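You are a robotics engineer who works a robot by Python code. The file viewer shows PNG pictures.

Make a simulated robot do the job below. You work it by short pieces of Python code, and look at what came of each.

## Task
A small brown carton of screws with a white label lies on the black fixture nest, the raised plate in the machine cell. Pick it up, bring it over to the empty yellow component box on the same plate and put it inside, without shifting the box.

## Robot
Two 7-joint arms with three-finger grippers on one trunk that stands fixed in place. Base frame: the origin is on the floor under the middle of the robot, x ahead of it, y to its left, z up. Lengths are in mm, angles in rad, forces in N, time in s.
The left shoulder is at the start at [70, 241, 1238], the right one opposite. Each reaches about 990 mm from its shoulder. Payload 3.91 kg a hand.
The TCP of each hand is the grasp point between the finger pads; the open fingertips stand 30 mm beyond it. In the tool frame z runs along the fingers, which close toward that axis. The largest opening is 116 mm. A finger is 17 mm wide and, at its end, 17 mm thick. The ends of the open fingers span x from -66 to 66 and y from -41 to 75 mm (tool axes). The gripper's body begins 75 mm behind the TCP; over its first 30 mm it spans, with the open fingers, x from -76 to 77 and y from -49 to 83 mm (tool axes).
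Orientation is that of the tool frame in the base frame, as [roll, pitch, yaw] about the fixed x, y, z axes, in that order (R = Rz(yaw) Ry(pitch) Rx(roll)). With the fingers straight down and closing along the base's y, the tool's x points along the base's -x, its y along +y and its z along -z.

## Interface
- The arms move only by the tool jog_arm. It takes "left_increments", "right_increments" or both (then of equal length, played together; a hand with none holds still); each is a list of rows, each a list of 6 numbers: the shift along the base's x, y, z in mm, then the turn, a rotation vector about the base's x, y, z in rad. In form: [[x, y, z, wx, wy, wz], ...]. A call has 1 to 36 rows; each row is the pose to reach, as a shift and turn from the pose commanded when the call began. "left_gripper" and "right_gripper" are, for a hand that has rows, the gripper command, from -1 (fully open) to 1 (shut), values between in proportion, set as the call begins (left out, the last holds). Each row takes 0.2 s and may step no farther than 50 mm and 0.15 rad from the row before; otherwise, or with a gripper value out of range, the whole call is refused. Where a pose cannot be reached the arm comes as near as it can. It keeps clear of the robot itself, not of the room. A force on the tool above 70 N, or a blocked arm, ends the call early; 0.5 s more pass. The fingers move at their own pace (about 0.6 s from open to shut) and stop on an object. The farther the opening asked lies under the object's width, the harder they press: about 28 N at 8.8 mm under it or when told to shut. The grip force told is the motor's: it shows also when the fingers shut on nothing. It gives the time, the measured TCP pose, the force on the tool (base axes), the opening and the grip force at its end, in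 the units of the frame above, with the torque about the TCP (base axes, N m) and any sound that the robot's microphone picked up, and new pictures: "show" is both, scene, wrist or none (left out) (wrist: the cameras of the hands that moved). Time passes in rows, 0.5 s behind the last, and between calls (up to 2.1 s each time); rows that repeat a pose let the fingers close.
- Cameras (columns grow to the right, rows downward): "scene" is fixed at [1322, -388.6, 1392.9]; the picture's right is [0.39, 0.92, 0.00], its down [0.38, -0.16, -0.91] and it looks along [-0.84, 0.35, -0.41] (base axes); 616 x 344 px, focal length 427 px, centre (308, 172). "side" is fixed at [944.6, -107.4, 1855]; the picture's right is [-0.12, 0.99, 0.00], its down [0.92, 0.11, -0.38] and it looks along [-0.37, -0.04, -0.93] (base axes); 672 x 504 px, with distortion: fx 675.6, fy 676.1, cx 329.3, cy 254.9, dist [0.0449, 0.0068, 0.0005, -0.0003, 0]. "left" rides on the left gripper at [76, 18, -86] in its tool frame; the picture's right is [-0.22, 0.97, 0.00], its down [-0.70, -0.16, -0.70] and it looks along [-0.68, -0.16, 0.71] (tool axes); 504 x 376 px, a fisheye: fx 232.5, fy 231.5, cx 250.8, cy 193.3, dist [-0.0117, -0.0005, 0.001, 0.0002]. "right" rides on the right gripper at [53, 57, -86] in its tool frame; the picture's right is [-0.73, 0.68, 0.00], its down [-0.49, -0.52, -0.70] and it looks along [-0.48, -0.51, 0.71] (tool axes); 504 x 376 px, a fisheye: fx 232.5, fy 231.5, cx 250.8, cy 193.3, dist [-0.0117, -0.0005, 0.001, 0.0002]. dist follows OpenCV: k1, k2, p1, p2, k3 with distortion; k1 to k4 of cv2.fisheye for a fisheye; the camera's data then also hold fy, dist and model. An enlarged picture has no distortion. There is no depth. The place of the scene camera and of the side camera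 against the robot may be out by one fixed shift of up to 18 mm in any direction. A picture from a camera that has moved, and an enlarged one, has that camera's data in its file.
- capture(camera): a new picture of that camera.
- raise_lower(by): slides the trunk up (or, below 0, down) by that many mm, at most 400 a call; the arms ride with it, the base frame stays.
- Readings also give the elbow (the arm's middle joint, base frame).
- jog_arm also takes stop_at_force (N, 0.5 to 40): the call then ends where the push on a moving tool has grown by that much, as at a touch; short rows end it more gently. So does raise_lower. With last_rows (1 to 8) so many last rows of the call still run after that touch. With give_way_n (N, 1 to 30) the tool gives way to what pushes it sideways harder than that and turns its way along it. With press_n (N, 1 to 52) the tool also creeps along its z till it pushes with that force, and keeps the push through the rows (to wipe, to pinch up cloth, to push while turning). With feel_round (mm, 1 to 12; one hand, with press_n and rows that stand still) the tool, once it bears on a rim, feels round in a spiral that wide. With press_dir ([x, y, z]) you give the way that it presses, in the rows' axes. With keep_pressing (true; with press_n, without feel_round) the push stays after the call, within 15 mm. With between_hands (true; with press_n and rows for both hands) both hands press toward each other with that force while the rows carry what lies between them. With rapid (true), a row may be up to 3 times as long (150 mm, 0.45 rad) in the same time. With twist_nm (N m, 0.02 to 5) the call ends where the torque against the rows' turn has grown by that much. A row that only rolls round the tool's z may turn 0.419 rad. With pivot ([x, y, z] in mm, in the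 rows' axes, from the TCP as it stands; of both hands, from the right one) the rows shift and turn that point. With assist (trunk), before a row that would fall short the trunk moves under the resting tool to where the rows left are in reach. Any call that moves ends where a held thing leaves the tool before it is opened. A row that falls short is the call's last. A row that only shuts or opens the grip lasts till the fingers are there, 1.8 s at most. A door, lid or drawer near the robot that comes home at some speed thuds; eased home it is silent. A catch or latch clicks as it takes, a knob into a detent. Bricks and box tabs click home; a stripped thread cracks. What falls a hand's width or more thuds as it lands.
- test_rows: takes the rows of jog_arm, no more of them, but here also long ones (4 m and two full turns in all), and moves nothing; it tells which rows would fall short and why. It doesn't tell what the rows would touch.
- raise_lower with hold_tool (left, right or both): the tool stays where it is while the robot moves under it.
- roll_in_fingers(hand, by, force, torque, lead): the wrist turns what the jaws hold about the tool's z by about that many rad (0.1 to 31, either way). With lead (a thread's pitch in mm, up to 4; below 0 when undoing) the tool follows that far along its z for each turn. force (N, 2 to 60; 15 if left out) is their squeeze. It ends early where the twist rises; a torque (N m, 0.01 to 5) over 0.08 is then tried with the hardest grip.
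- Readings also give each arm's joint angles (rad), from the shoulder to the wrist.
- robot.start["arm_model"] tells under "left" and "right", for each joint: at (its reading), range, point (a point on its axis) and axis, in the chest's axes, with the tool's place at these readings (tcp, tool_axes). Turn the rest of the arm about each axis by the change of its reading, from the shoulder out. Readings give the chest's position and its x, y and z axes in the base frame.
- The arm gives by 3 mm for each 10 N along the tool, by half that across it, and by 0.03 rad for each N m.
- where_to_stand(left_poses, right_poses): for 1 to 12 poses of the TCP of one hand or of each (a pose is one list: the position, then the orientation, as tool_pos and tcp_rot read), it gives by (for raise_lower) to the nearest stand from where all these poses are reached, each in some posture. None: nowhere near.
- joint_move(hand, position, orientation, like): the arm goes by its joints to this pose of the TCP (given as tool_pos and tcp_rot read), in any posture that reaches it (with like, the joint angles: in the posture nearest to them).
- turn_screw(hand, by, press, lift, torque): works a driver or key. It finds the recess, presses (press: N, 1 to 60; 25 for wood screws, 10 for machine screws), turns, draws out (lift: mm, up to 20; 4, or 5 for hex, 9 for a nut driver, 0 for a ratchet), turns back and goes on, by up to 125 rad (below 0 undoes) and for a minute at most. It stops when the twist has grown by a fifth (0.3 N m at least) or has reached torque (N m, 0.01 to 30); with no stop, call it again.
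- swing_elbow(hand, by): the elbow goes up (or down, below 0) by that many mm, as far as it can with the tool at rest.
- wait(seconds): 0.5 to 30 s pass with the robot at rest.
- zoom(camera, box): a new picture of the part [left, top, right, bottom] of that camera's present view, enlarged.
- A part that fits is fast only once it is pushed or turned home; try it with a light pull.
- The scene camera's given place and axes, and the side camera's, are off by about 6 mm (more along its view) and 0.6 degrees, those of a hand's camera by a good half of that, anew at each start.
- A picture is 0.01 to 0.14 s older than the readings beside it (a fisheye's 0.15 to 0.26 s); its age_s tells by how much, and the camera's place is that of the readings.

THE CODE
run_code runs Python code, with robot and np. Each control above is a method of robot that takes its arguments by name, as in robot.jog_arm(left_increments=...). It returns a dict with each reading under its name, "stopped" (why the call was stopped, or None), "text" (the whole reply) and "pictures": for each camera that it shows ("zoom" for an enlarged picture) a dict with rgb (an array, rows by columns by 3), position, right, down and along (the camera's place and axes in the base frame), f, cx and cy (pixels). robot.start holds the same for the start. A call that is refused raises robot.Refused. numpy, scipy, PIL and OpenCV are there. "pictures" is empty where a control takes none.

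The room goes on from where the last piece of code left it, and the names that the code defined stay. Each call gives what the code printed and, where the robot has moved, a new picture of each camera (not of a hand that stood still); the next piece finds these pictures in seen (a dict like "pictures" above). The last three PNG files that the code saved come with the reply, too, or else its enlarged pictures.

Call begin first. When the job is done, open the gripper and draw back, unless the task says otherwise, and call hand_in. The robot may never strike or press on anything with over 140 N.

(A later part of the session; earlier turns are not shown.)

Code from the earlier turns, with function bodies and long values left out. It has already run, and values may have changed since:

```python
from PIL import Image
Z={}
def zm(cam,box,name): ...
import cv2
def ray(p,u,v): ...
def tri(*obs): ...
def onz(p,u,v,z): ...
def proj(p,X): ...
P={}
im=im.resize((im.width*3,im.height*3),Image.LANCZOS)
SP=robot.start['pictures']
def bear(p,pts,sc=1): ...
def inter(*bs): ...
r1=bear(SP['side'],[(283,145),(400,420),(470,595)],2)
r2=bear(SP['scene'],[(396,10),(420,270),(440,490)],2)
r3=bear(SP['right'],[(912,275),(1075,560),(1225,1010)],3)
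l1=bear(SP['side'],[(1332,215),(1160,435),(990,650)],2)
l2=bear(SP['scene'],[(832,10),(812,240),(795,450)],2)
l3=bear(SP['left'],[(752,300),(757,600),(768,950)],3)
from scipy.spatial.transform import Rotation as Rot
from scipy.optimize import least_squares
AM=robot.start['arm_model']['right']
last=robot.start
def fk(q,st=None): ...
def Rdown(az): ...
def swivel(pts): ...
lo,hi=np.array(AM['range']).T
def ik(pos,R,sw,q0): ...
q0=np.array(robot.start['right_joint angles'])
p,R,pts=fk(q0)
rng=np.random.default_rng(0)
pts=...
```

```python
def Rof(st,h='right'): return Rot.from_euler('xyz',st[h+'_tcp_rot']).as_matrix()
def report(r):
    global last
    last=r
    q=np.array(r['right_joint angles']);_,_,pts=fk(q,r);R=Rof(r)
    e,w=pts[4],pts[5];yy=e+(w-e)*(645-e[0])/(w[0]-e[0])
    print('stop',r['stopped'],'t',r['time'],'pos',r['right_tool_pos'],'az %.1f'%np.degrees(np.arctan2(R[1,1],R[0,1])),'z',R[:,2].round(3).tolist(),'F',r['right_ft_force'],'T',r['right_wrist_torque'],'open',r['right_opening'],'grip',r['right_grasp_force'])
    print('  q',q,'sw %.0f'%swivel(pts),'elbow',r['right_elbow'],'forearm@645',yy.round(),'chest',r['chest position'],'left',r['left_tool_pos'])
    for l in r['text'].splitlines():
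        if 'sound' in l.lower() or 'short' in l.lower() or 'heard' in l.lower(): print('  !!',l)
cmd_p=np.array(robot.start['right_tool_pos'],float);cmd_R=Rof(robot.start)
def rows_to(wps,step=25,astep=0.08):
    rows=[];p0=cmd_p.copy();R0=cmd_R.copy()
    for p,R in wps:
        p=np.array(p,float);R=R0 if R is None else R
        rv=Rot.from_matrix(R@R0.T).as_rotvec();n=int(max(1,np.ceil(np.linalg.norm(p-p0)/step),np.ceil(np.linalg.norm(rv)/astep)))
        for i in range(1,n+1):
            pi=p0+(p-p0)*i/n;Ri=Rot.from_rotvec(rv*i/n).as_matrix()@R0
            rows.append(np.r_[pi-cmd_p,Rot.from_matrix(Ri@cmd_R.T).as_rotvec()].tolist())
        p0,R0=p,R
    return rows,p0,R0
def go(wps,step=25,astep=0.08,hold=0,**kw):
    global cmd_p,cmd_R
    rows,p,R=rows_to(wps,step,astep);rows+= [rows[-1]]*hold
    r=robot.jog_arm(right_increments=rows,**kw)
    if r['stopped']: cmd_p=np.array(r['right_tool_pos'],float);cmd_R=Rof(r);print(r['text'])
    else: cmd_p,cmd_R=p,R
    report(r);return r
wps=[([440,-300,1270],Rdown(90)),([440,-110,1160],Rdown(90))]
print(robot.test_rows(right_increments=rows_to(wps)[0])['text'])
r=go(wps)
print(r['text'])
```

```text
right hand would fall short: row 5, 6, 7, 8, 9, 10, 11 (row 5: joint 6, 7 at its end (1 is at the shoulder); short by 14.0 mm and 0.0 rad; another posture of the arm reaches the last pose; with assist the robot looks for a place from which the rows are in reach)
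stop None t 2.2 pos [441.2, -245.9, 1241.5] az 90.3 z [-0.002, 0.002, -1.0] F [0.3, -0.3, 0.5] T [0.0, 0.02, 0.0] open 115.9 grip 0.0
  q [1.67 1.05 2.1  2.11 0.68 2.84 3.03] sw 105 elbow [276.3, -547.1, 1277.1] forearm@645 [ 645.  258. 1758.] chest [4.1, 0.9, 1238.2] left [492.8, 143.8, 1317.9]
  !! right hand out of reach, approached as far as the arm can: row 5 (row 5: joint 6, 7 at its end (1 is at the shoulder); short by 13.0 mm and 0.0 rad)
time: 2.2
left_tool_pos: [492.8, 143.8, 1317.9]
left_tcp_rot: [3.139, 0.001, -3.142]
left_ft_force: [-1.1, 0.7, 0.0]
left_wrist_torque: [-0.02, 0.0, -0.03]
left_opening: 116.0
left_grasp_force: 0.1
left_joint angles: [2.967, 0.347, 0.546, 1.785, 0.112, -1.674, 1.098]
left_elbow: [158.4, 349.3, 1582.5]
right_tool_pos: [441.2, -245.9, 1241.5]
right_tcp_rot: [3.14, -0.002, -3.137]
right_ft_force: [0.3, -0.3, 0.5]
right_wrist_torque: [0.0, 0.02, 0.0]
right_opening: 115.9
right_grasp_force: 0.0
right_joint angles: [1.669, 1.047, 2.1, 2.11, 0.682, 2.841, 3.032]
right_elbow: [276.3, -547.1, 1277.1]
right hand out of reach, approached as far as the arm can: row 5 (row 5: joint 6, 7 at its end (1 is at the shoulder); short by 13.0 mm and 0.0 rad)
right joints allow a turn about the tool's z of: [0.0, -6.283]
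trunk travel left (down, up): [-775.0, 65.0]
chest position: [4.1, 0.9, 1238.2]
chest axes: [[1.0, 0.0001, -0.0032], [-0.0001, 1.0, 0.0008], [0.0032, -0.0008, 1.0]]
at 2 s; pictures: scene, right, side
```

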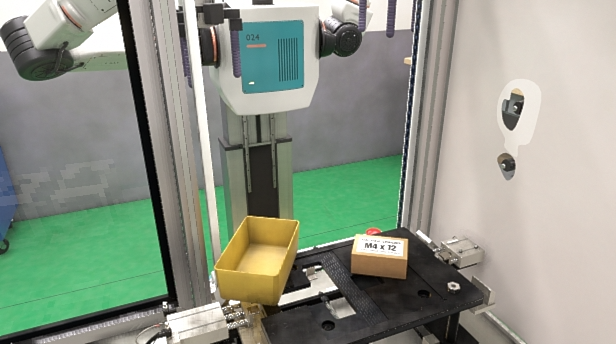

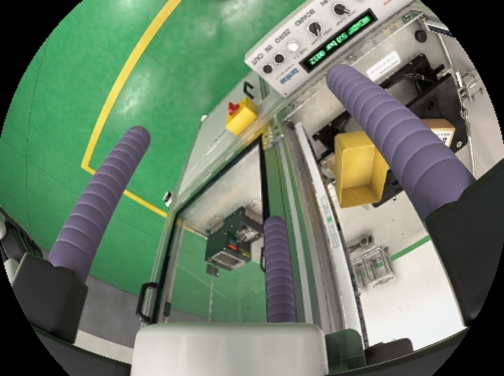

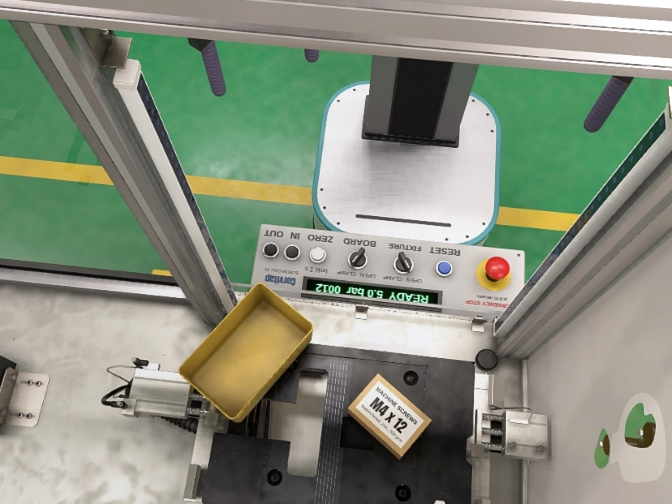

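```python
cmd_p=np.array(last['right_tool_pos'],float);cmd_R=Rof(last)
qn=np.array(last['right_joint angles'])
def handpts(p,R):
    loc=[[0,66,30],[58,-33,30],[-58,-33,30]]+[[x,y,z] for x in(-77,77) for y in(-50,85) for z in(-75,-130)]+[[75,80,-100]]
    return np.array([p+R@np.array(l,float) for l in loc])
def sim(qa,qb,n=20,verbose=False):
    out=[]
    for s in np.linspace(0,1,n+1):
        p,R,pts=fk(qa+(qb-qa)*s);h=handpts(p,R);out.append(np.r_[p,h.max(0),h.min(0),pts[5],pts[3]])
        if verbose: print('%.2f'%s,'tcp',p.round(),'z',R[:,2].round(2),'hmax',h.max(0).round(),'hmin',h.min(0).round(),'wr',pts[5].round(),'el',pts[3].round())
    return np.array(out)
for pos in ([400,-245,1150],[380,-300,1100],[420,-150,1100],[350,-350,1150],[430,-120,1050]):
    for sw in (20,45):
        q,e=ik(np.array(pos,float),Rdown(90),sw,np.array([2.6,.4,.7,2,-.4,-1.2,1.1]))
        o=sim(qn,q);pa,pb=o[0,:3],o[-1,:3];u=(pb-pa)/np.linalg.norm(pb-pa);d=o[:,:3]-pa;dev=np.linalg.norm(d-np.outer(np.clip(d@u,0,np.linalg.norm(pb-pa)),u),axis=1).max()
        print(pos,sw,q,'err %.1f'%e,'hmax',o[:,3:6].max(0).round(),'hmin',o[:,6:9].min(0).round(),'dev %.0f'%dev)
```

```text
[400, -245, 1150] 20 [ 2.97  0.51  0.29  2.26 -0.32 -1.22  0.99] err 46.0 hmax [ 694.  126. 1483.] hmin [ 350. -303. 1094.] dev 347
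[400, -245, 1150] 45 [ 2.97  0.8   0.42  2.32 -0.47 -1.44  1.26] err 15.7 hmax [ 686.   88. 1521.] hmin [ 329. -313. 1115.] dev 336
[380, -300, 1100] 20 [ 2.97  0.33 -0.02  2.33 -0.28 -0.9   0.57] err 47.0 hmax [ 695.   93. 1413.] hmin [ 336. -341. 1026.] dev 315
[380, -300, 1100] 45 [ 2.97  0.87  0.24  2.37 -0.65 -1.38  1.21] err 34.3 hmax [ 692.   58. 1490.] hmin [ 323. -332. 1056.] dev 305
[420, -150, 1100] 20 [ 2.91  0.27  0.39  2.3  -0.25 -0.91  0.94] err 0.0 hmax [ 677.  181. 1466.] hmin [ 337. -297. 1064.] dev 360
[420, -150, 1100] 45 [ 2.68  0.63  0.65  2.3  -0.59 -1.22  1.41] err 0.0 hmax [ 689.  148. 1504.] hmin [ 328. -306. 1070.] dev 361
[350, -350, 1150] 20 [ 2.97 -0.15 -0.5   2.3   0.57 -1.03 -0.41] err 85.9 hmax [ 667.   42. 1375.] hmin [ 308. -427.  956.] dev 324
[350, -350, 1150] 45 [ 2.97  1.15  0.44  2.33 -0.48 -1.92  1.48] err 81.3 hmax [ 688.   19. 1537.] hmin [ 309. -358. 1105.] dev 315
[430, -120, 1050] 20 [ 2.74  0.21  0.45  2.27 -0.38 -0.78  1.03] err 0.0 hmax [ 682.  203. 1447.] hmin [ 340. -296. 1017.] dev 361
[430, -120, 1050] 45 [ 2.51  0.55  0.7   2.27 -0.74 -1.12  1.5 ] err 0.0 hmax [ 697.  171. 1480.] hmin [ 333. -304. 1020.] dev 365
at 2 s; pictures: none, as the robot has not moved
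```

```python
def ikfree(pos,sw,q0,j7):
    def f(q):
        p,Rq,pts=fk(q)
        return np.r_[p-pos,300*(Rq[:,2]-[0,0,-1]),2*((swivel(pts)-sw+180)%360-180),100*(q[6]-j7)]
    r=least_squares(f,np.clip(q0,lo+1e-3,hi-1e-3),bounds=(lo,hi));return r.x,np.linalg.norm(r.fun)
W1,e1=ikfree(np.array([420,-240,1150.]),75,qn,2.4)
W2,e2=ikfree(np.array([410,-200,1050.]),40,W1,1.6)
W5,e5=ik(np.array([410,-200,1050.]),Rdown(90),40,np.array([2.6,.4,.7,2,-.4,-1.2,1.1]))
print(W1,e1,W2,e2,W5,e5)
W3=W2+(W5-W2)*0.3;W4=W2+(W5-W2)*0.7
Ws=[qn,W1,W2,W3,W4,W5]
for a,b in zip(Ws[:-1],Ws[1:]):
    print(a,'->',b);sim(a,b,4,True)
```

```text
[2.52 1.11 0.94 2.28 1.44 1.84 2.4 ] 0.008366956583838873 [2.75 0.61 0.4  2.38 1.88 1.01 1.6 ] 0.00836695658377235 [ 2.75  0.61  0.4   2.38 -0.72 -1.01  1.25] 3.5812248166262606e-13
[1.67 1.05 2.1  2.11 0.68 2.84 3.03] -> [2.52 1.11 0.94 2.28 1.44 1.84 2.4 ]
0.00 tcp [ 436. -244. 1244.] z [ 0.  0. -1.] hmax [ 513. -159. 1375.] hmin [ 358. -295. 1214.] wr [ 435. -244. 1469.] el [ 277. -545. 1276.]
0.25 tcp [ 439. -242. 1224.] z [ 0.03 -0.09 -1.  ] hmax [ 526. -123. 1359.] hmin [ 332. -309. 1188.] wr [ 431. -221. 1448.] el [ 265. -547. 1309.]
0.50 tcp [ 437. -241. 1201.] z [ 0.04 -0.12 -0.99] hmax [ 525. -112. 1339.] hmin [ 319. -319. 1164.] wr [ 428. -214. 1424.] el [ 247. -550. 1339.]
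0.75 tcp [ 431. -241. 1175.] z [ 0.03 -0.09 -1.  ] hmax [ 514. -119. 1313.] hmin [ 314. -326. 1141.] wr [ 425. -222. 1399.] el [ 223. -554. 1362.]
1.00 tcp [ 420. -240. 1150.] z [-0. -0. -1.] hmax [ 495. -137. 1280.] hmin [ 312. -330. 1120.] wr [ 420. -240. 1375.] el [ 194. -560. 1379.]
[2.52 1.11 0.94 2.28 1.44 1.84 2.4 ] -> [2.75 0.61 0.4  2.38 1.88 1.01 1.6 ]
0.00 tcp [ 420. -240. 1150.] z [-0. -0. -1.] hmax [ 495. -137. 1280.] hmin [ 312. -330. 1120.] wr [ 420. -240. 1375.] el [ 194. -560. 1379.]
0.25 tcp [ 419. -215. 1123.] z [-0.01 -0.01 -1.  ] hmax [ 474. -132. 1254.] hmin [ 330. -294. 1092.] wr [ 420. -214. 1348.] el [ 208. -535. 1415.]
0.50 tcp [ 415. -200. 1096.] z [-0.01 -0.01 -1.  ] hmax [ 483. -112. 1227.] hmin [ 316. -293. 1065.] wr [ 418. -198. 1321.] el [ 216. -507. 1450.]
0.75 tcp [ 411. -195. 1071.] z [-0.02 -0.   -1.  ] hmax [ 493. -103. 1202.] hmin [ 301. -302. 1040.] wr [ 414. -194. 1296.] el [ 219. -476. 1483.]
1.00 tcp [ 410. -200. 1050.] z [-0. -0. -1.] hmax [ 497. -109. 1180.] hmin [ 295. -313. 1020.] wr [ 410. -200. 1275.] el [ 216. -442. 1513.]
[2.75 0.61 0.4  2.38 1.88 1.01 1.6 ] -> [2.75 0.61 0.4  2.38 1.1  0.41 1.5 ]
0.00 tcp [ 410. -200. 1050.] z [-0. -0. -1.] hmax [ 497. -109. 1180.] hmin [ 295. -313. 1020.] wr [ 410. -200. 1275.] el [ 216. -442. 1513.]
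0.25 tcp [ 457. -194. 1055.] z [ 0.21  0.03 -0.98] hmax [ 531. -109. 1201.] hmin [ 320. -312. 1016.] wr [ 410. -200. 1275.] el [ 216. -442. 1513.]
0.50 tcp [ 496. -178. 1068.] z [ 0.38  0.1  -0.92] hmax [ 569. -109. 1224.] hmin [ 352. -299. 1025.] wr [ 410. -200. 1275.] el [ 216. -442. 1513.]
0.75 tcp [ 523. -153. 1086.] z [ 0.5   0.21 -0.84] hmax [ 589. -106. 1245.] hmin [ 388. -274. 1042.] wr [ 410. -200. 1275.] el [ 216. -442. 1513.]
1.00 tcp [ 535. -125. 1104.] z [ 0.56  0.33 -0.76] hmax [ 589.  -79. 1261.] hmin [ 389. -255. 1053.] wr [ 410. -200. 1275.] el [ 216. -442. 1513.]
[2.75 0.61 0.4  2.38 1.1  0.41 1.5 ] -> [ 2.75  0.61  0.4   2.38  0.06 -0.41  1.36]
0.00 tcp [ 535. -125. 1104.] z [ 0.56  0.33 -0.76] hmax [ 589.  -79. 1261.] hmin [ 389. -255. 1053.] wr [ 410. -200. 1275.] el [ 216. -442. 1513.]
0.25 tcp [ 530.  -86. 1123.] z [ 0.54  0.5  -0.68] hmax [ 588.  -23. 1271.] hmin [ 386. -247. 1062.] wr [ 410. -200. 1275.] el [ 216. -442. 1513.]
0.50 tcp [ 505.  -57. 1130.] z [ 0.42  0.64 -0.65] hmax [ 576.   13. 1281.] hmin [ 388. -227. 1063.] wr [ 410. -200. 1275.] el [ 216. -442. 1513.]
0.75 tcp [ 468.  -45. 1123.] z [ 0.26  0.69 -0.68] hmax [ 540.   20. 1287.] hmin [ 376. -197. 1054.] wr [ 410. -200. 1275.] el [ 216. -442. 1513.]
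1.00 tcp [ 431.  -55. 1104.] z [ 0.09  0.64 -0.76] hmax [ 535.   -6. 1276.] hmin [ 338. -208. 1038.] wr [ 410. -200. 1275.] el [ 216. -442. 1513.]
[ 2.75  0.61  0.4   2.38  0.06 -0.41  1.36] -> [ 2.75  0.61  0.4   2.38 -0.72 -1.01  1.25]
0.00 tcp [ 431.  -55. 1104.] z [ 0.09  0.64 -0.76] hmax [ 535.   -6. 1276.] hmin [ 338. -208. 1038.] wr [ 410. -200. 1275.] el [ 216. -442. 1513.]
0.25 tcp [ 409.  -78. 1086.] z [-0.    0.54 -0.84] hmax [ 524.  -22. 1257.] hmin [ 320. -224. 1026.] wr [ 410. -200. 1275.] el [ 216. -442. 1513.]
0.50 tcp [ 397. -112. 1068.] z [-0.06  0.39 -0.92] hmax [ 513.  -39. 1233.] hmin [ 310. -236. 1017.] wr [ 410. -200. 1275.] el [ 216. -442. 1513.]
0.75 tcp [ 397. -154. 1055.] z [-0.06  0.21 -0.98] hmax [ 500.  -71. 1206.] hmin [ 315. -245. 1014.] wr [ 410. -200. 1275.] el [ 216. -442. 1513.]
1.00 tcp [ 410. -200. 1050.] z [-0.  0. -1.] hmax [ 487. -115. 1180.] hmin [ 333. -250. 1020.] wr [ 410. -200. 1275.] el [ 216. -442. 1513.]
at 2 s; pictures: none, as the robot has not moved
```

```python
def jm(q):
    global cmd_p,cmd_R
    p,R,_=fk(q)
    r=robot.joint_move(hand='right',position=p.tolist(),orientation=Rot.from_matrix(R).as_euler('xyz').tolist(),like=list(map(float,q)))
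    cmd_p=np.array(r['right_tool_pos'],float);cmd_R=Rof(r);report(r)
    d=np.abs(np.array(r['right_joint angles'])-q).max();print('  max joint diff %.2f'%d);return d<0.3 and not r['stopped']
for W in (W1,W2):
    if not jm(W): break
```

```text
stop None t 6.0 pos [421.0, -241.0, 1149.9] az 157.8 z [-0.004, -0.0, -1.0] F [0.4, 0.7, -0.7] T [-0.02, 0.05, 0.01] open 115.9 grip 0.1
  q [2.52 1.11 0.95 2.29 1.44 1.85 2.41] sw 75 elbow [195.6, -559.1, 1380.6] forearm@645 [ 645.  149. 1358.] chest [3.8, -0.1, 1236.6] left [492.5, 143.3, 1317.8]
  max joint diff 0.01
stop None t 8.4 pos [410.7, -200.9, 1047.3] az -140.9 z [-0.002, 0.001, -1.0] F [-0.7, 0.4, -0.4] T [0.0, -0.02, -0.02] open 115.9 grip 0.1
  q [2.74 0.64 0.42 2.39 1.84 1.04 1.62] sw 42 elbow [216.6, -452.3, 1503.8] forearm@645 [645. 180. 912.] chest [4.3, -0.8, 1237.7] left [492.5, 143.7, 1317.7]
  max joint diff 0.04
at 8 s; pictures: scene, right, side
```

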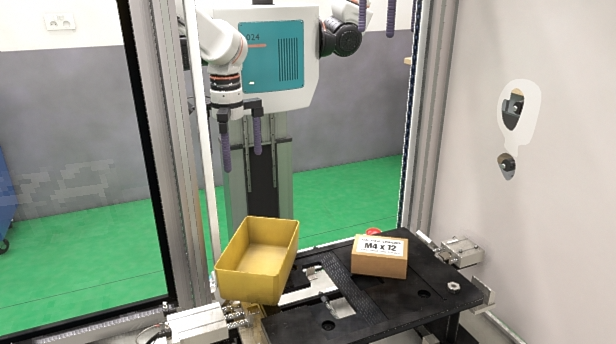

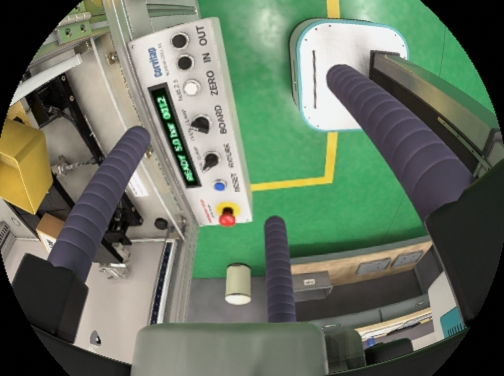

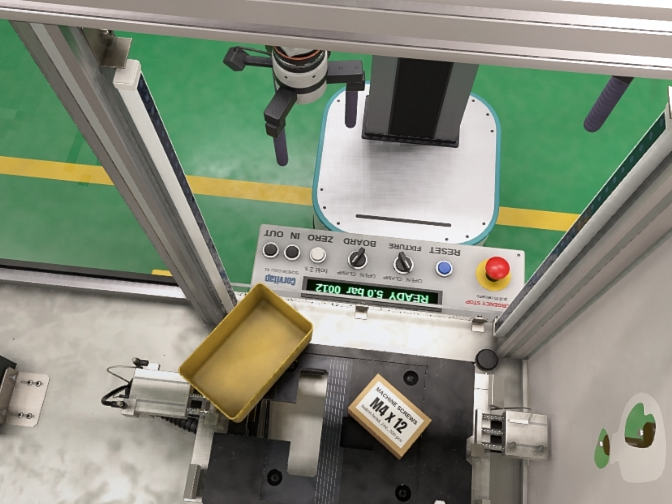

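```python
for W in (W3,W4,W5):
    if not jm(W): break
```

```text
stop None t 10.6 pos [535.4, -125.9, 1103.9] az -74.2 z [0.557, 0.33, -0.762] F [-0.2, -0.4, 0.0] T [0.01, 0.02, 0.02] open 115.9 grip 0.0
  q [2.74 0.65 0.43 2.39 1.1  0.46 1.46] sw 42 elbow [215.6, -455.2, 1506.2] forearm@645 [645. 184. 920.] chest [4.4, -0.5, 1237.8] left [492.5, 143.9, 1317.6]
  max joint diff 0.05
stop None t 13.2 pos [432.4, -56.6, 1103.6] az 20.4 z [0.093, 0.646, -0.758] F [0.1, -0.2, -0.2] T [-0.03, 0.01, 0.01] open 115.9 grip 0.0
  q [ 2.76  0.61  0.39  2.38  0.09 -0.4   1.32] sw 39 elbow [214.5, -440.3, 1517.7] forearm@645 [645. 152. 911.] chest [4.1, -0.6, 1237.6] left [493.4, 143.6, 1316.9]
  max joint diff 0.03
stop None t 15.6 pos [410.8, -202.0, 1049.7] az 90.1 z [-0.0, 0.001, -1.0] F [-0.6, 0.1, -0.2] T [0.04, 0.0, 0.02] open 115.9 grip 0.1
  q [ 2.76  0.61  0.4   2.39 -0.72 -1.01  1.26] sw 40 elbow [210.0, -445.7, 1513.9] forearm@645 [645. 159. 911.] chest [3.0, -1.1, 1237.3] left [493.8, 143.8, 1316.8]
  max joint diff 0.01
at 16 s; pictures: scene, right, side
```

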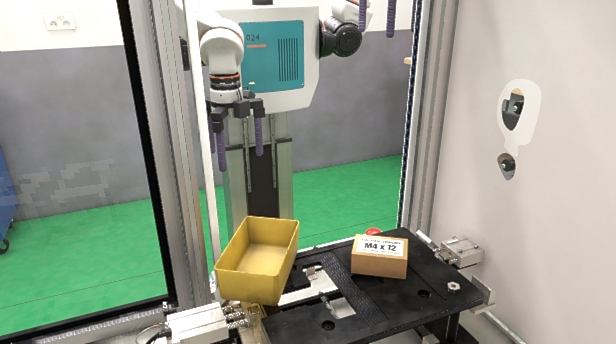

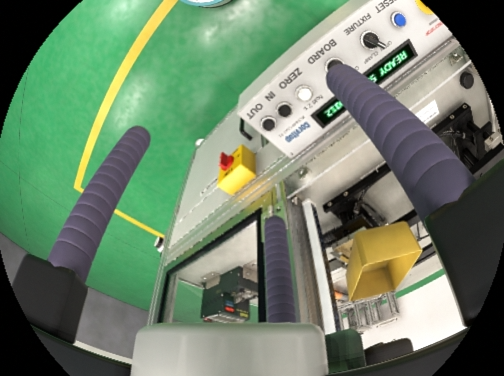

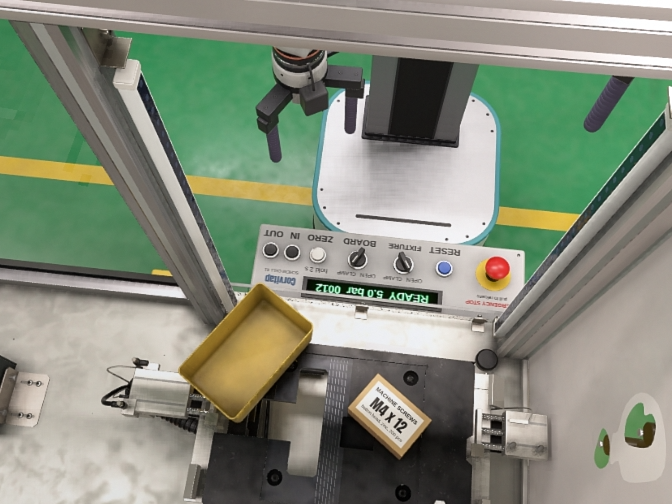

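```python
def safe_go(wps,step=25,astep=0.08,**kw):
    t=robot.test_rows(right_increments=rows_to(wps,step,astep)[0])['text']
    if 'fall short' in t and 'no row' not in t.lower() and 'would fall short:' in t: print('NOT RUN:',t);return None
    return go(wps,step,astep,**kw)
r=safe_go([([480,-100,1100],Rdown(90))])
ims=[];FP={}
for g in (-1,-0.8,-0.25,0.4):
    r=go([(cmd_p,None)],hold=4,right_gripper=g,show='both');FP[g]=r
    ims.append(r['pictures']['right']['rgb'])
Image.fromarray(np.vstack([np.hstack(ims[:2]),np.hstack(ims[2:])])).save('f.png')
zm('side',[280,20,460,170],'z_hand')
```

```text
stop None t 17.8 pos [479.3, -100.6, 1100.3] az 90.0 z [-0.0, 0.001, -1.0] F [0.1, 0.5, 0.0] T [0.0, 0.01, -0.01] open 115.9 grip 0.2
  q [ 2.62  0.39  0.65  2.09 -0.45 -1.13  1.27] sw 35 elbow [264.6, -363.8, 1529.4] forearm@645 [ 645.  147. 1119.] chest [4.3, -0.2, 1237.7] left [493.3, 143.5, 1317.4]
stop None t 18.9 pos [479.3, -100.8, 1100.4] az 90.0 z [0.002, 0.001, -1.0] F [-0.2, 0.0, 0.0] T [-0.03, 0.01, 0.01] open 115.9 grip 0.0
  q [ 2.62  0.39  0.65  2.09 -0.45 -1.13  1.27] sw 35 elbow [264.6, -363.8, 1529.4] forearm@645 [ 645.  147. 1119.] chest [4.2, -0.4, 1237.7] left [493.2, 143.3, 1317.4]
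stop None t 20.5 pos [479.0, -99.8, 1100.0] az 90.0 z [-0.0, 0.001, -1.0] F [0.9, 0.3, -0.1] T [-0.01, 0.02, -0.01] open 103.9 grip 0.2
  q [ 2.62  0.39  0.65  2.09 -0.45 -1.13  1.27] sw 35 elbow [265.7, -362.4, 1528.2] forearm@645 [ 645.  147. 1119.] chest [4.2, -0.4, 1237.7] left [493.2, 143.2, 1317.5]
stop None t 21.9 pos [479.3, -99.3, 1100.1] az 90.0 z [-0.001, 0.001, -1.0] F [-0.1, -0.2, -0.5] T [0.04, 0.0, -0.02] open 72.9 grip 0.0
  q [ 2.62  0.38  0.65  2.09 -0.45 -1.13  1.27] sw 35 elbow [269.2, -361.8, 1529.7] forearm@645 [ 645.  146. 1120.] chest [4.2, -0.4, 1237.7] left [493.2, 143.2, 1317.5]
stop None t 23.3 pos [479.1, -99.8, 1100.3] az 90.0 z [-0.001, 0.001, -1.0] F [-0.1, 0.1, -0.7] T [-0.02, 0.01, 0.01] open 34.7 grip 0.0
  q [ 2.62  0.39  0.65  2.09 -0.45 -1.13  1.27] sw 35 elbow [266.2, -363.0, 1528.5] forearm@645 [ 645.  145. 1121.] chest [4.2, -0.4, 1237.7] left [493.2, 143.2, 1317.5]
z_hand {'position': array([ 944.6, -107.4, 1855. ]), 'right': array([-0.12,  0.99,  0.  ]), 'down': array([ 0.92,  0.11, -0.38]), 'along': array([-0.37, -0.04, -0.93]), 'f': 2293.9, 'cx': 198.1, 'cy': 792.9, 'age_s': 0.099, 'rgb': (506, 672, 3)}
at 23 s; pictures: scene, right, side, f.png, z_hand.png
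```

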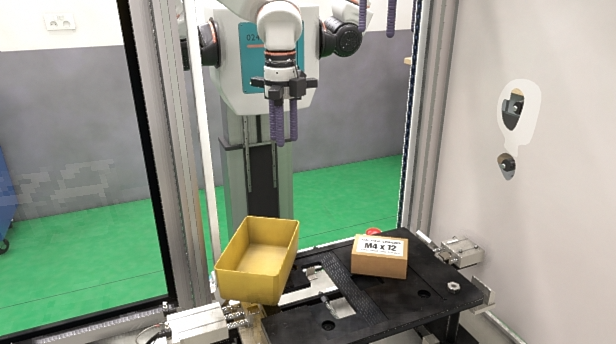

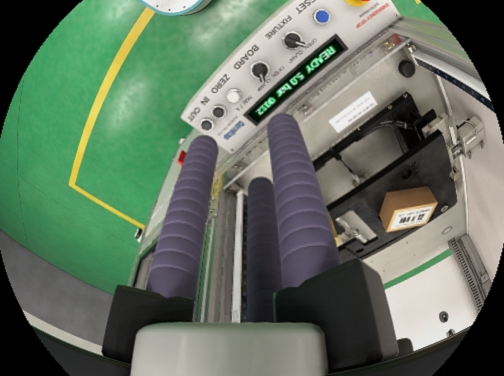

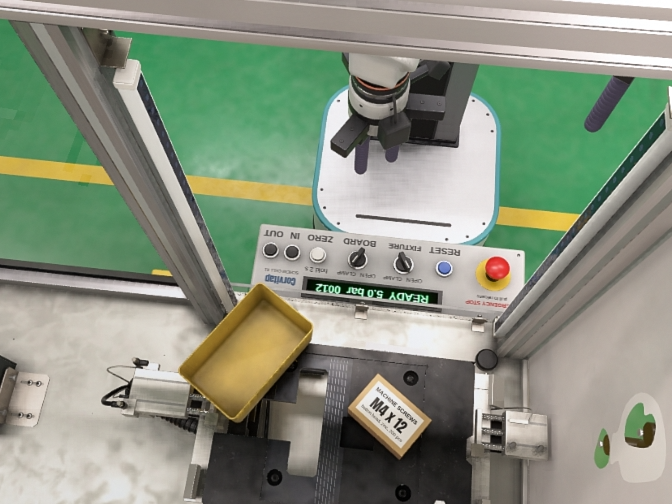

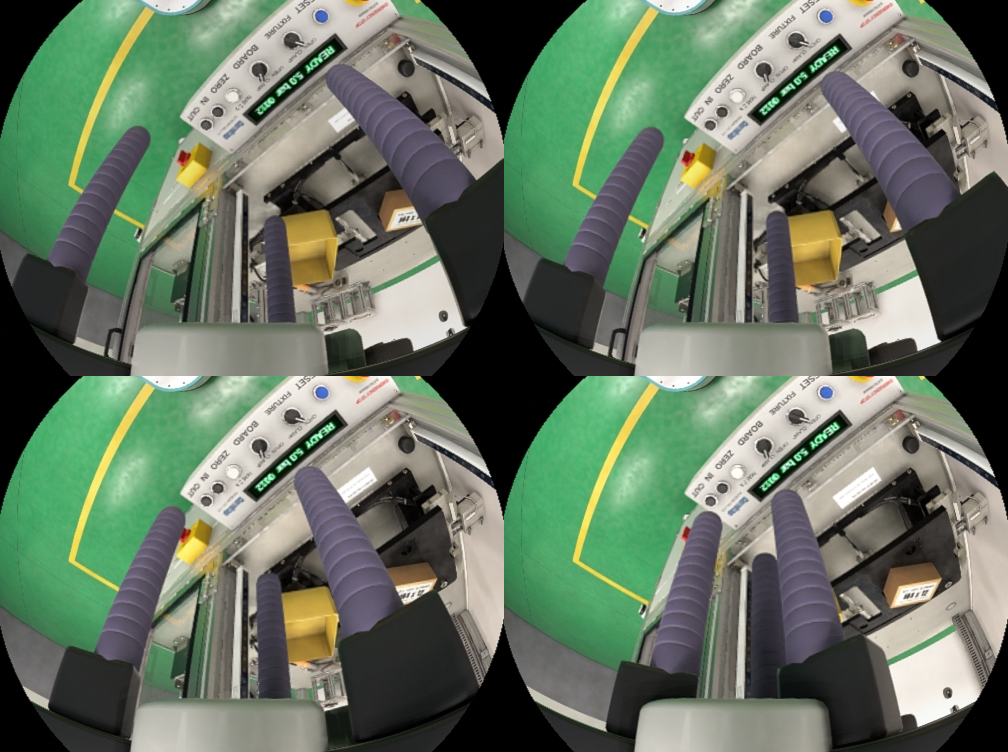

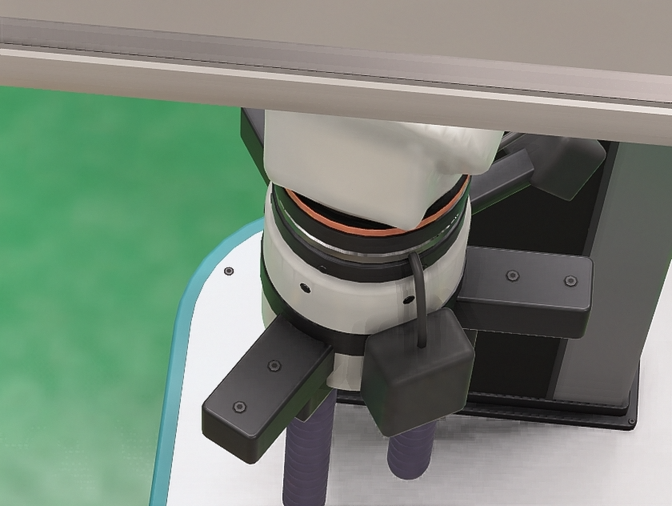

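```python
r=go([(cmd_p,None)],hold=3,right_gripper=-1)
qa=np.array(last['right_joint angles'])
q,e=ik(np.array([510,-90,1090.]),Rdown(115),-3,qa);print(q,e);sim(qa,q,4,True)
if e<1: jm(q)
```

```text
stop None t 25.1 pos [478.8, -99.1, 1098.8] az 90.1 z [-0.006, 0.001, -1.0] F [-0.6, -0.2, 0.8] T [-0.02, 0.0, 0.01] open 115.8 grip 0.1
  q [ 2.62  0.38  0.65  2.09 -0.44 -1.13  1.27] sw 35 elbow [267.3, -360.6, 1530.1] forearm@645 [ 645.  143. 1123.] chest [4.2, -0.4, 1237.7] left [493.2, 143.2, 1317.5]
[ 2.79 -0.16  0.28  1.98  0.31 -0.91  0.07] 2.8213120453243667e-13
0.00 tcp [ 476.  -99. 1102.] z [-0. -0. -1.] hmax [ 553.  -14. 1232.] hmin [ 399. -149. 1072.] wr [ 477.  -99. 1327.] el [ 267. -360. 1529.]
0.25 tcp [ 469.  -93. 1092.] z [-0.07 -0.01 -1.  ] hmax [ 561.    2. 1227.] hmin [ 387. -152. 1058.] wr [ 485.  -91. 1316.] el [ 262. -314. 1548.]
0.50 tcp [ 473.  -90. 1086.] z [-0.09 -0.01 -1.  ] hmax [ 571.   12. 1223.] hmin [ 385. -156. 1050.] wr [ 493.  -88. 1310.] el [ 252. -266. 1561.]
0.75 tcp [ 487.  -89. 1085.] z [-0.07 -0.   -1.  ] hmax [ 584.   18. 1221.] hmin [ 391. -161. 1050.] wr [ 502.  -88. 1309.] el [ 240. -218. 1568.]
1.00 tcp [ 510.  -90. 1090.] z [-0.  0. -1.] hmax [ 601.   20. 1220.] hmin [ 404. -168. 1060.] wr [ 510.  -90. 1315.] el [ 224. -171. 1569.]
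stop None t 28.3 pos [511.5, -89.4, 1088.9] az 114.8 z [-0.0, -0.002, -1.0] F [0.7, -0.5, 0.3] T [-0.02, 0.01, -0.01] open 115.8 grip 0.1
  q [ 2.8  -0.15  0.29  1.99  0.29 -0.91  0.09] sw -2 elbow [221.7, -175.5, 1573.4] forearm@645 [ 645.  -48. 1172.] chest [4.1, 0.2, 1237.5] left [493.1, 143.9, 1317.4]
  max joint diff 0.02
at 28 s; pictures: scene, right, side
```

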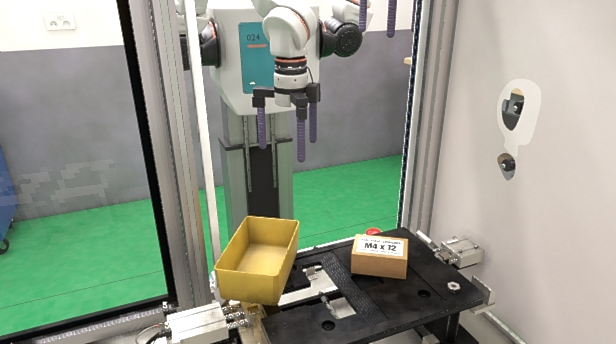

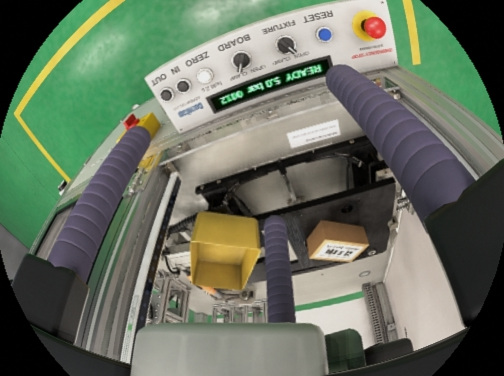

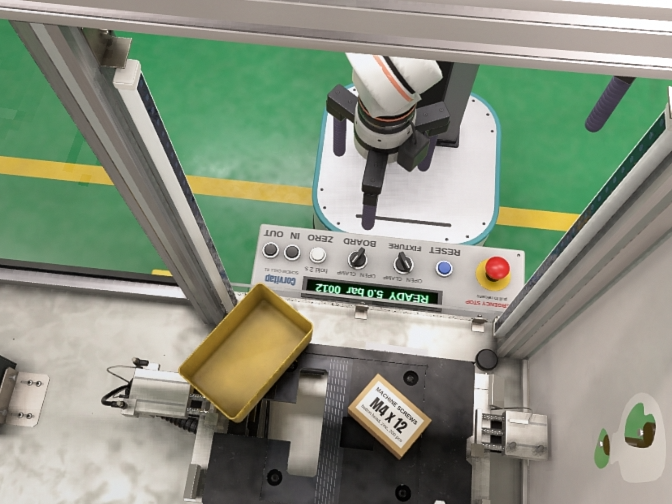

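```python
r=safe_go([([640,-85,1085],Rdown(125))],step=15,hold=2)
zm('right',[290,130,430,270],'h1_c')
zm('right',[110,120,270,280],'h1_b')
```

```text
stop None t 30.8 pos [639.0, -86.2, 1085.6] az 125.1 z [-0.0, 0.004, -1.0] F [-0.6, 0.4, -0.5] T [0.0, 0.02, -0.02] open 115.8 grip 0.1
  q [ 2.51 -0.12  0.25  1.55  0.24 -1.11 -0.01] sw 3 elbow [314.6, -186.0, 1513.7] forearm@645 [ 645.  -83. 1305.] chest [4.5, 0.0, 1237.5] left [492.8, 143.8, 1317.6]
h1_c {'position': array([ 563.2,  -70.7, 1172.4]), 'right': array([0.21, 0.98, 0.  ]), 'down': array([ 0.7 , -0.15,  0.7 ]), 'along': array([ 0.68, -0.14, -0.71]), 'f': 581.5, 'cx': -99.2, 'cy': 227.2, 'age_s': 0.229, 'rgb': (504, 504, 3)}
h1_b {'position': array([ 563.2,  -70.7, 1172.4]), 'right': array([0.21, 0.98, 0.  ]), 'down': array([ 0.7 , -0.15,  0.7 ]), 'along': array([ 0.68, -0.14, -0.71]), 'f': 601.4, 'cx': 448.3, 'cy': 228.6, 'age_s': 0.229, 'rgb': (504, 504, 3)}
at 31 s; pictures: scene, right, side, h1_c.png, h1_b.png
```

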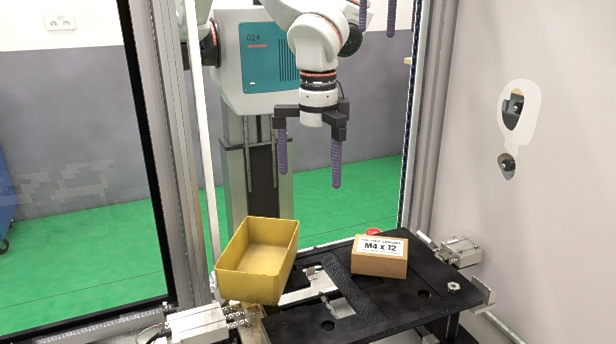

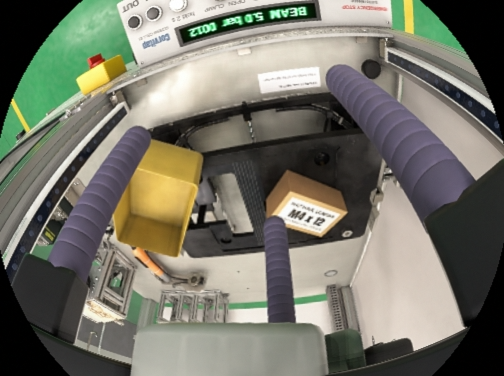

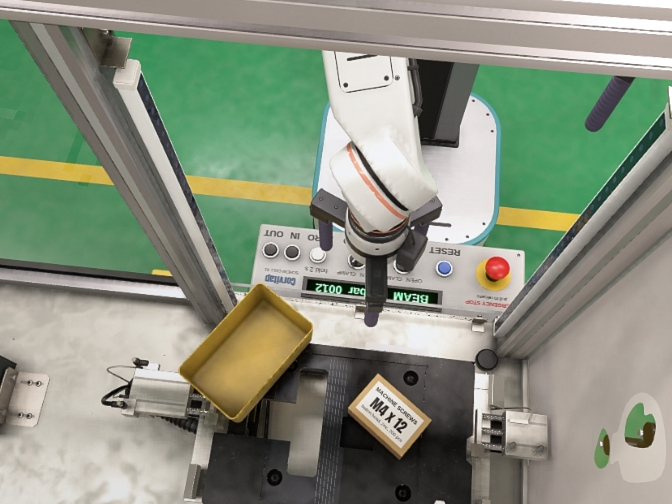

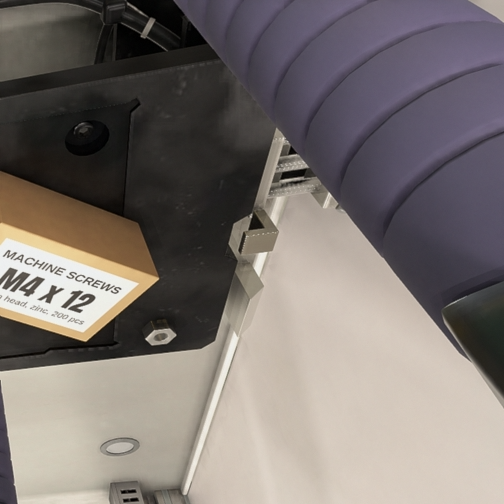

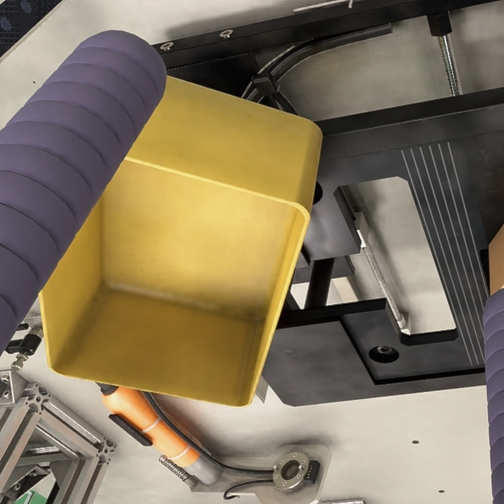

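```python
zm('right',[255,155,360,255],'h1_c')
r=safe_go([([720,-70,1085],Rdown(144)),([765,-25,1075],Rdown(144))],step=15,hold=2)
pp=r and robot.capture(camera='right')['pictures']['right']
def zoom_on(pts,name,m=14,cam='right'):
    pp=robot.capture(camera=cam)['pictures'][cam]
    uv=np.array([proj(pp,X) for X in pts]);a=uv.min(0)-m;b=uv.max(0)+m
    H,W=pp['rgb'].shape[:2]
    return zm(cam,[int(max(0,a[0])),int(max(0,a[1])),int(min(W,b[0])),int(min(H,b[1]))],name)
CP=[P[k] for k in 'ABCD']+[P[k]-[0,0,40] for k in 'ABCD']
zoom_on(CP,'h2_c')
```

```text
h1_c {'position': array([ 563.2,  -70.7, 1172.4]), 'right': array([0.21, 0.98, 0.  ]), 'down': array([ 0.7 , -0.15,  0.7 ]), 'along': array([ 0.68, -0.14, -0.71]), 'f': 996.7, 'cx': -18.1, 'cy': 194.2, 'age_s': 0.229, 'rgb': (504, 504, 3)}
stop None t 33.7 pos [762.3, -25.7, 1076.0] az 144.3 z [-0.004, -0.003, -1.0] F [-0.4, -0.2, 0.6] T [0.0, 0.0, -0.02] open 115.8 grip 0.0
  q [ 2.08 -0.19  0.31  0.81  0.26 -1.51 -0.13] sw 10 elbow [399.9, -158.1, 1387.2] forearm@645 [ 645.  -70. 1340.] chest [5.2, 0.1, 1236.5] left [492.4, 144.9, 1317.5]
h2_c {'position': array([ 685.2,  -35.3, 1163.6]), 'right': array([-0.13,  0.99, -0.  ]), 'down': array([0.71, 0.09, 0.7 ]), 'along': array([ 0.69,  0.09, -0.72]), 'f': 708.3, 'cx': 343.5, 'cy': 477.0, 'age_s': 0.226, 'rgb': (504, 504, 3)}
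at 34 s; pictures: scene, right, side, h1_c.png, h2_c.png
```

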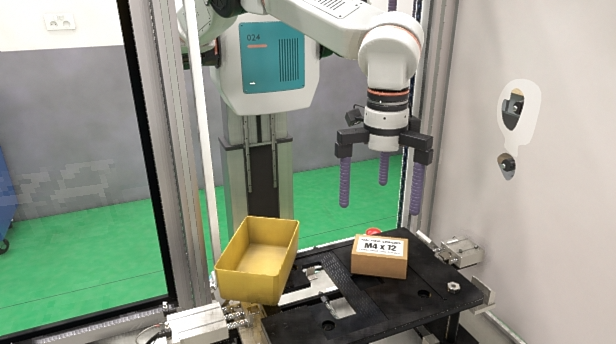

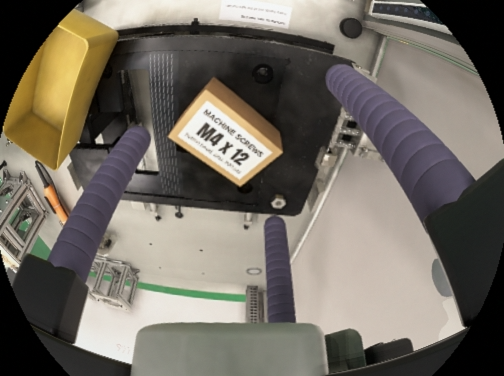

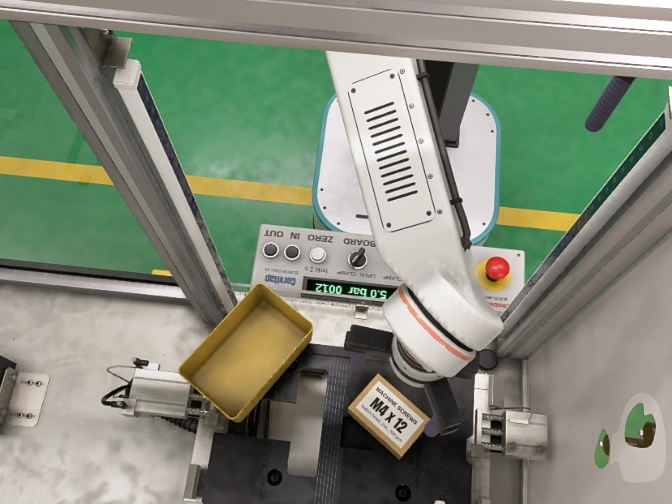

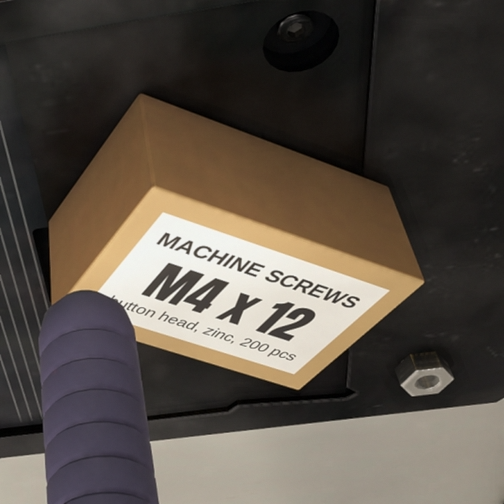

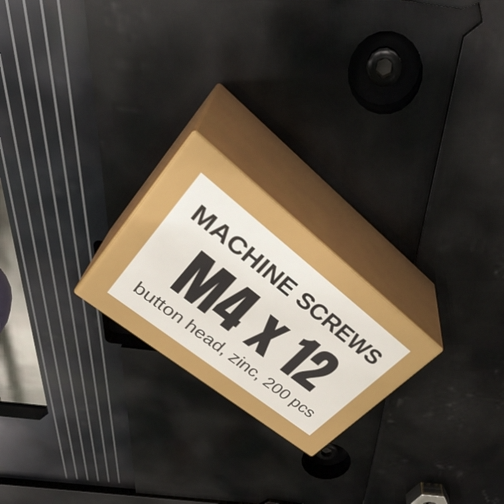

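```python
H1,H2=Z['h1_c'],Z['h2_c']
o1={'A':(155,186),'B':(425,282),'C':(299,390),'Ab':(141,93),'Bb':(388,186),'Db':(48,220)}
o2={'A':(195,129),'B':(443,349),'C':(314,457),'D':(74,291),'Ab':(219,83),'Bb':(436,285)}
for k in o1:
    if k in o2: print(k,*tri((H1,*o1[k]),(H2,*o2[k])))
def corners(x):
    c=np.array([x[0],x[1],x[2]]);a=np.radians(x[3]);u=np.array([np.cos(a),np.sin(a),0]);v=np.array([np.sin(a),-np.cos(a),0]);L,W,H=x[4:7]
    d={'A':c-u*L/2-v*W/2,'B':c+u*L/2-v*W/2,'C':c+u*L/2+v*W/2,'D':c-u*L/2+v*W/2}
    d.update({k+'b':d[k]-[0,0,H] for k in 'ABCD'});return d
def fit(views,x0):
    def f(x):
        d=corners(x);return np.concatenate([(proj(p,d[k])-o[k])/p['f']*250 for p,o in views for k in o])
    r=least_squares(f,x0);return r.x,np.abs(r.fun).max()
print(fit([(H1,o1),(H2,o2)],[802,-43,981,54,90,60,40]))
# fingertip check
pp=robot.capture(camera='right')['pictures']['right'];R=Rof(last);p=np.array(last['right_tool_pos'])
print('cam in tool',R.T@(pp['position']-p))
def fingers(st,z=21.5):
    R=Rof(st);p=np.array(st['right_tool_pos']);r=st['right_opening']/2+8.5
    return [p+R@np.array([r*np.cos(a),r*np.sin(a),z]) for a in np.radians([90,210,330])]
def draw_fingers(pz,st,name):
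    im=pz['rgb'].copy()
    for z in (21.5,0,-25):
        for F in fingers(st,z):
            d=F-pz['position'];d/=np.linalg.norm(d);e1=np.cross(d,[0,0,1.]);e1/=np.linalg.norm(e1);e2=np.cross(d,e1)
            for a in np.linspace(0,2*np.pi,40):
                uv=proj(pz,F+8.5*(np.cos(a)*e1+np.sin(a)*e2))
                if np.abs(uv).max()<3000: cv2.circle(im,tuple(int(round(t)) for t in uv),1,(0,255,0),-1)
    Image.fromarray(im).save(name)
for i,F in enumerate(fingers(last)):
    pz=zoom_on([F],'tmp',m=35);draw_fingers(pz,last,f'fz{i}.png')
import os;os.remove('tmp.png')
```

```text
A [747.07 -63.18 987.12] [0.22 0.22]
B [797.96   7.67 989.98] [0.32 0.32]
C [848.07 -25.54 987.29] [0.69 0.69]
Ab [747.66 -62.37 948.4 ] [0.11 0.11]
Bb [799.65   9.49 949.67] [0.56 0.56]
(array([797.1 , -44.05, 987.4 ,  53.59,  89.24,  58.21,  38.48]), np.float64(1.1397883864665976))
cam in tool [ 53.17  57.2  -87.24]
tmp {'position': array([ 685.2,  -35.3, 1163.6]), 'right': array([-0.13,  0.99, -0.  ]), 'down': array([0.71, 0.09, 0.7 ]), 'along': array([ 0.69,  0.09, -0.72]), 'f': 1009.1, 'cx': -245.3, 'cy': 862.1, 'age_s': 0.226, 'rgb': (504, 504, 3)}
tmp {'position': array([ 685.2,  -35.3, 1163.6]), 'right': array([-0.13,  0.99, -0.  ]), 'down': array([0.71, 0.09, 0.7 ]), 'along': array([ 0.69,  0.09, -0.72]), 'f': 1583.5, 'cx': 77.2, 'cy': 23.0, 'age_s': 0.226, 'rgb': (504, 504, 3)}
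tmp {'position': array([ 685.2,  -35.3, 1163.6]), 'right': array([-0.13,  0.99, -0.  ]), 'down': array([0.71, 0.09, 0.7 ]), 'along': array([ 0.69,  0.09, -0.72]), 'f': 1139.1, 'cx': 896.0, 'cy': 575.2, 'age_s': 0.226, 'rgb': (504, 504, 3)}
at 34 s; pictures: fz0.png, fz1.png, fz2.png
```

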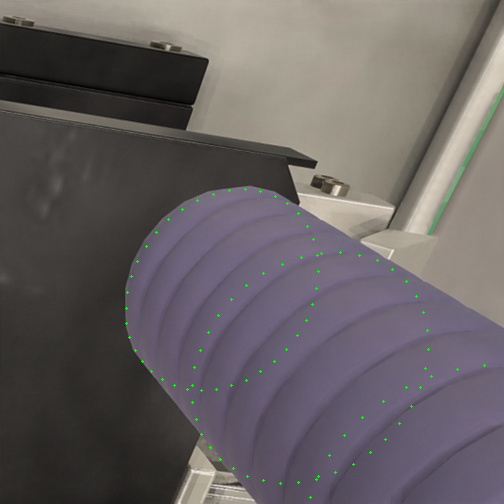

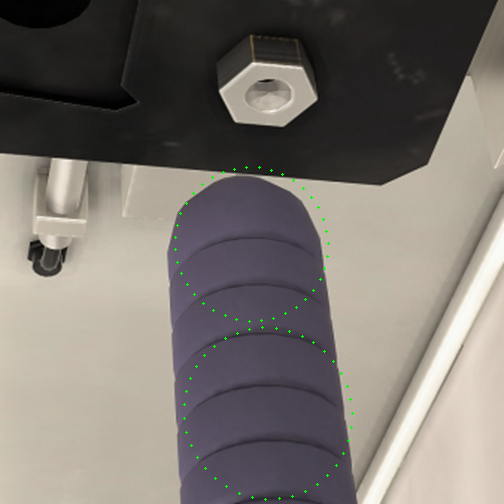

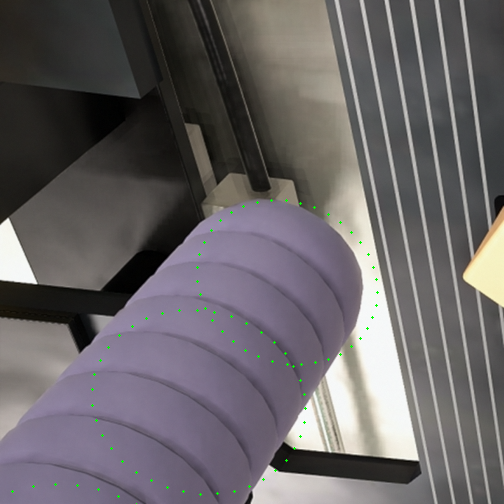

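```python
r=safe_go([([745,-110,1075],Rdown(100))],step=15,hold=1)
qa=np.array(last['right_joint angles'])
q,e=ik(np.array([742,-125,1078.]),Rdown(95),-20,qa);print(q,e);o=sim(qa,q,4,True)
if e<1 and o[:,8].min()>1025: jm(q)
BP=[P[k] for k in 'abcd']+[P[k]-[0,0,60] for k in 'abcd']
zoom_on(BP,'h3_b',m=10)
```

```text
stop None t 36.0 pos [741.8, -111.7, 1075.2] az 100.3 z [0.002, 0.006, -1.0] F [-0.9, -0.6, -0.6] T [-0.03, 0.0, -0.05] open 115.8 grip 0.1
  q [ 2.24 -0.14  0.13  1.09  0.36 -1.33  0.4 ] sw 1 elbow [378.2, -184.2, 1439.0] forearm@645 [ 645. -132. 1347.] chest [5.3, -0.3, 1236.5] left [492.9, 144.5, 1317.3]
[ 2.23 -0.32 -0.19  1.09  0.77 -1.38  0.29] 4.627141089552165e-13
0.00 tcp [ 740. -112. 1077.] z [ 0.  0. -1.] hmax [ 824.  -15. 1208.] hmin [ 649. -175. 1047.] wr [ 739. -112. 1302.] el [ 379. -185. 1437.]
0.25 tcp [ 738. -116. 1073.] z [-0.01 -0.   -1.  ] hmax [ 823.  -20. 1204.] hmin [ 650. -177. 1042.] wr [ 741. -116. 1298.] el [ 378. -171. 1435.]
0.50 tcp [ 738. -120. 1072.] z [-0.02 -0.   -1.  ] hmax [ 823.  -26. 1203.] hmin [ 652. -180. 1041.] wr [ 741. -120. 1297.] el [ 376. -157. 1432.]
0.75 tcp [ 739. -123. 1074.] z [-0.01 -0.   -1.  ] hmax [ 823.  -30. 1205.] hmin [ 654. -181. 1043.] wr [ 742. -123. 1299.] el [ 374. -144. 1430.]
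1.00 tcp [ 742. -125. 1078.] z [-0.  0. -1.] hmax [ 823.  -34. 1208.] hmin [ 658. -182. 1048.] wr [ 742. -125. 1303.] el [ 371. -130. 1427.]
stop None t 37.5 pos [741.8, -124.6, 1078.3] az 95.4 z [-0.004, 0.001, -1.0] F [-0.4, 0.1, 0.1] T [0.0, -0.01, 0.0] open 115.8 grip 0.0
  q [ 2.24 -0.32 -0.19  1.11  0.78 -1.38  0.27] sw -20 elbow [367.1, -127.3, 1433.5] forearm@645 [ 645. -121. 1347.] chest [5.1, 1.8, 1238.7] left [493.0, 144.8, 1317.0]
  max joint diff 0.02
h3_b {'position': array([ 683.8,  -72.4, 1163.1]), 'right': array([ 0.67,  0.75, -0.  ]), 'down': array([ 0.54, -0.48,  0.7 ]), 'along': array([ 0.52, -0.46, -0.72]), 'f': 521.4, 'cx': 514.3, 'cy': 364.6, 'age_s': 0.252, 'rgb': (504, 504, 3)}
at 38 s; pictures: scene, right, side, h3_b.png
```

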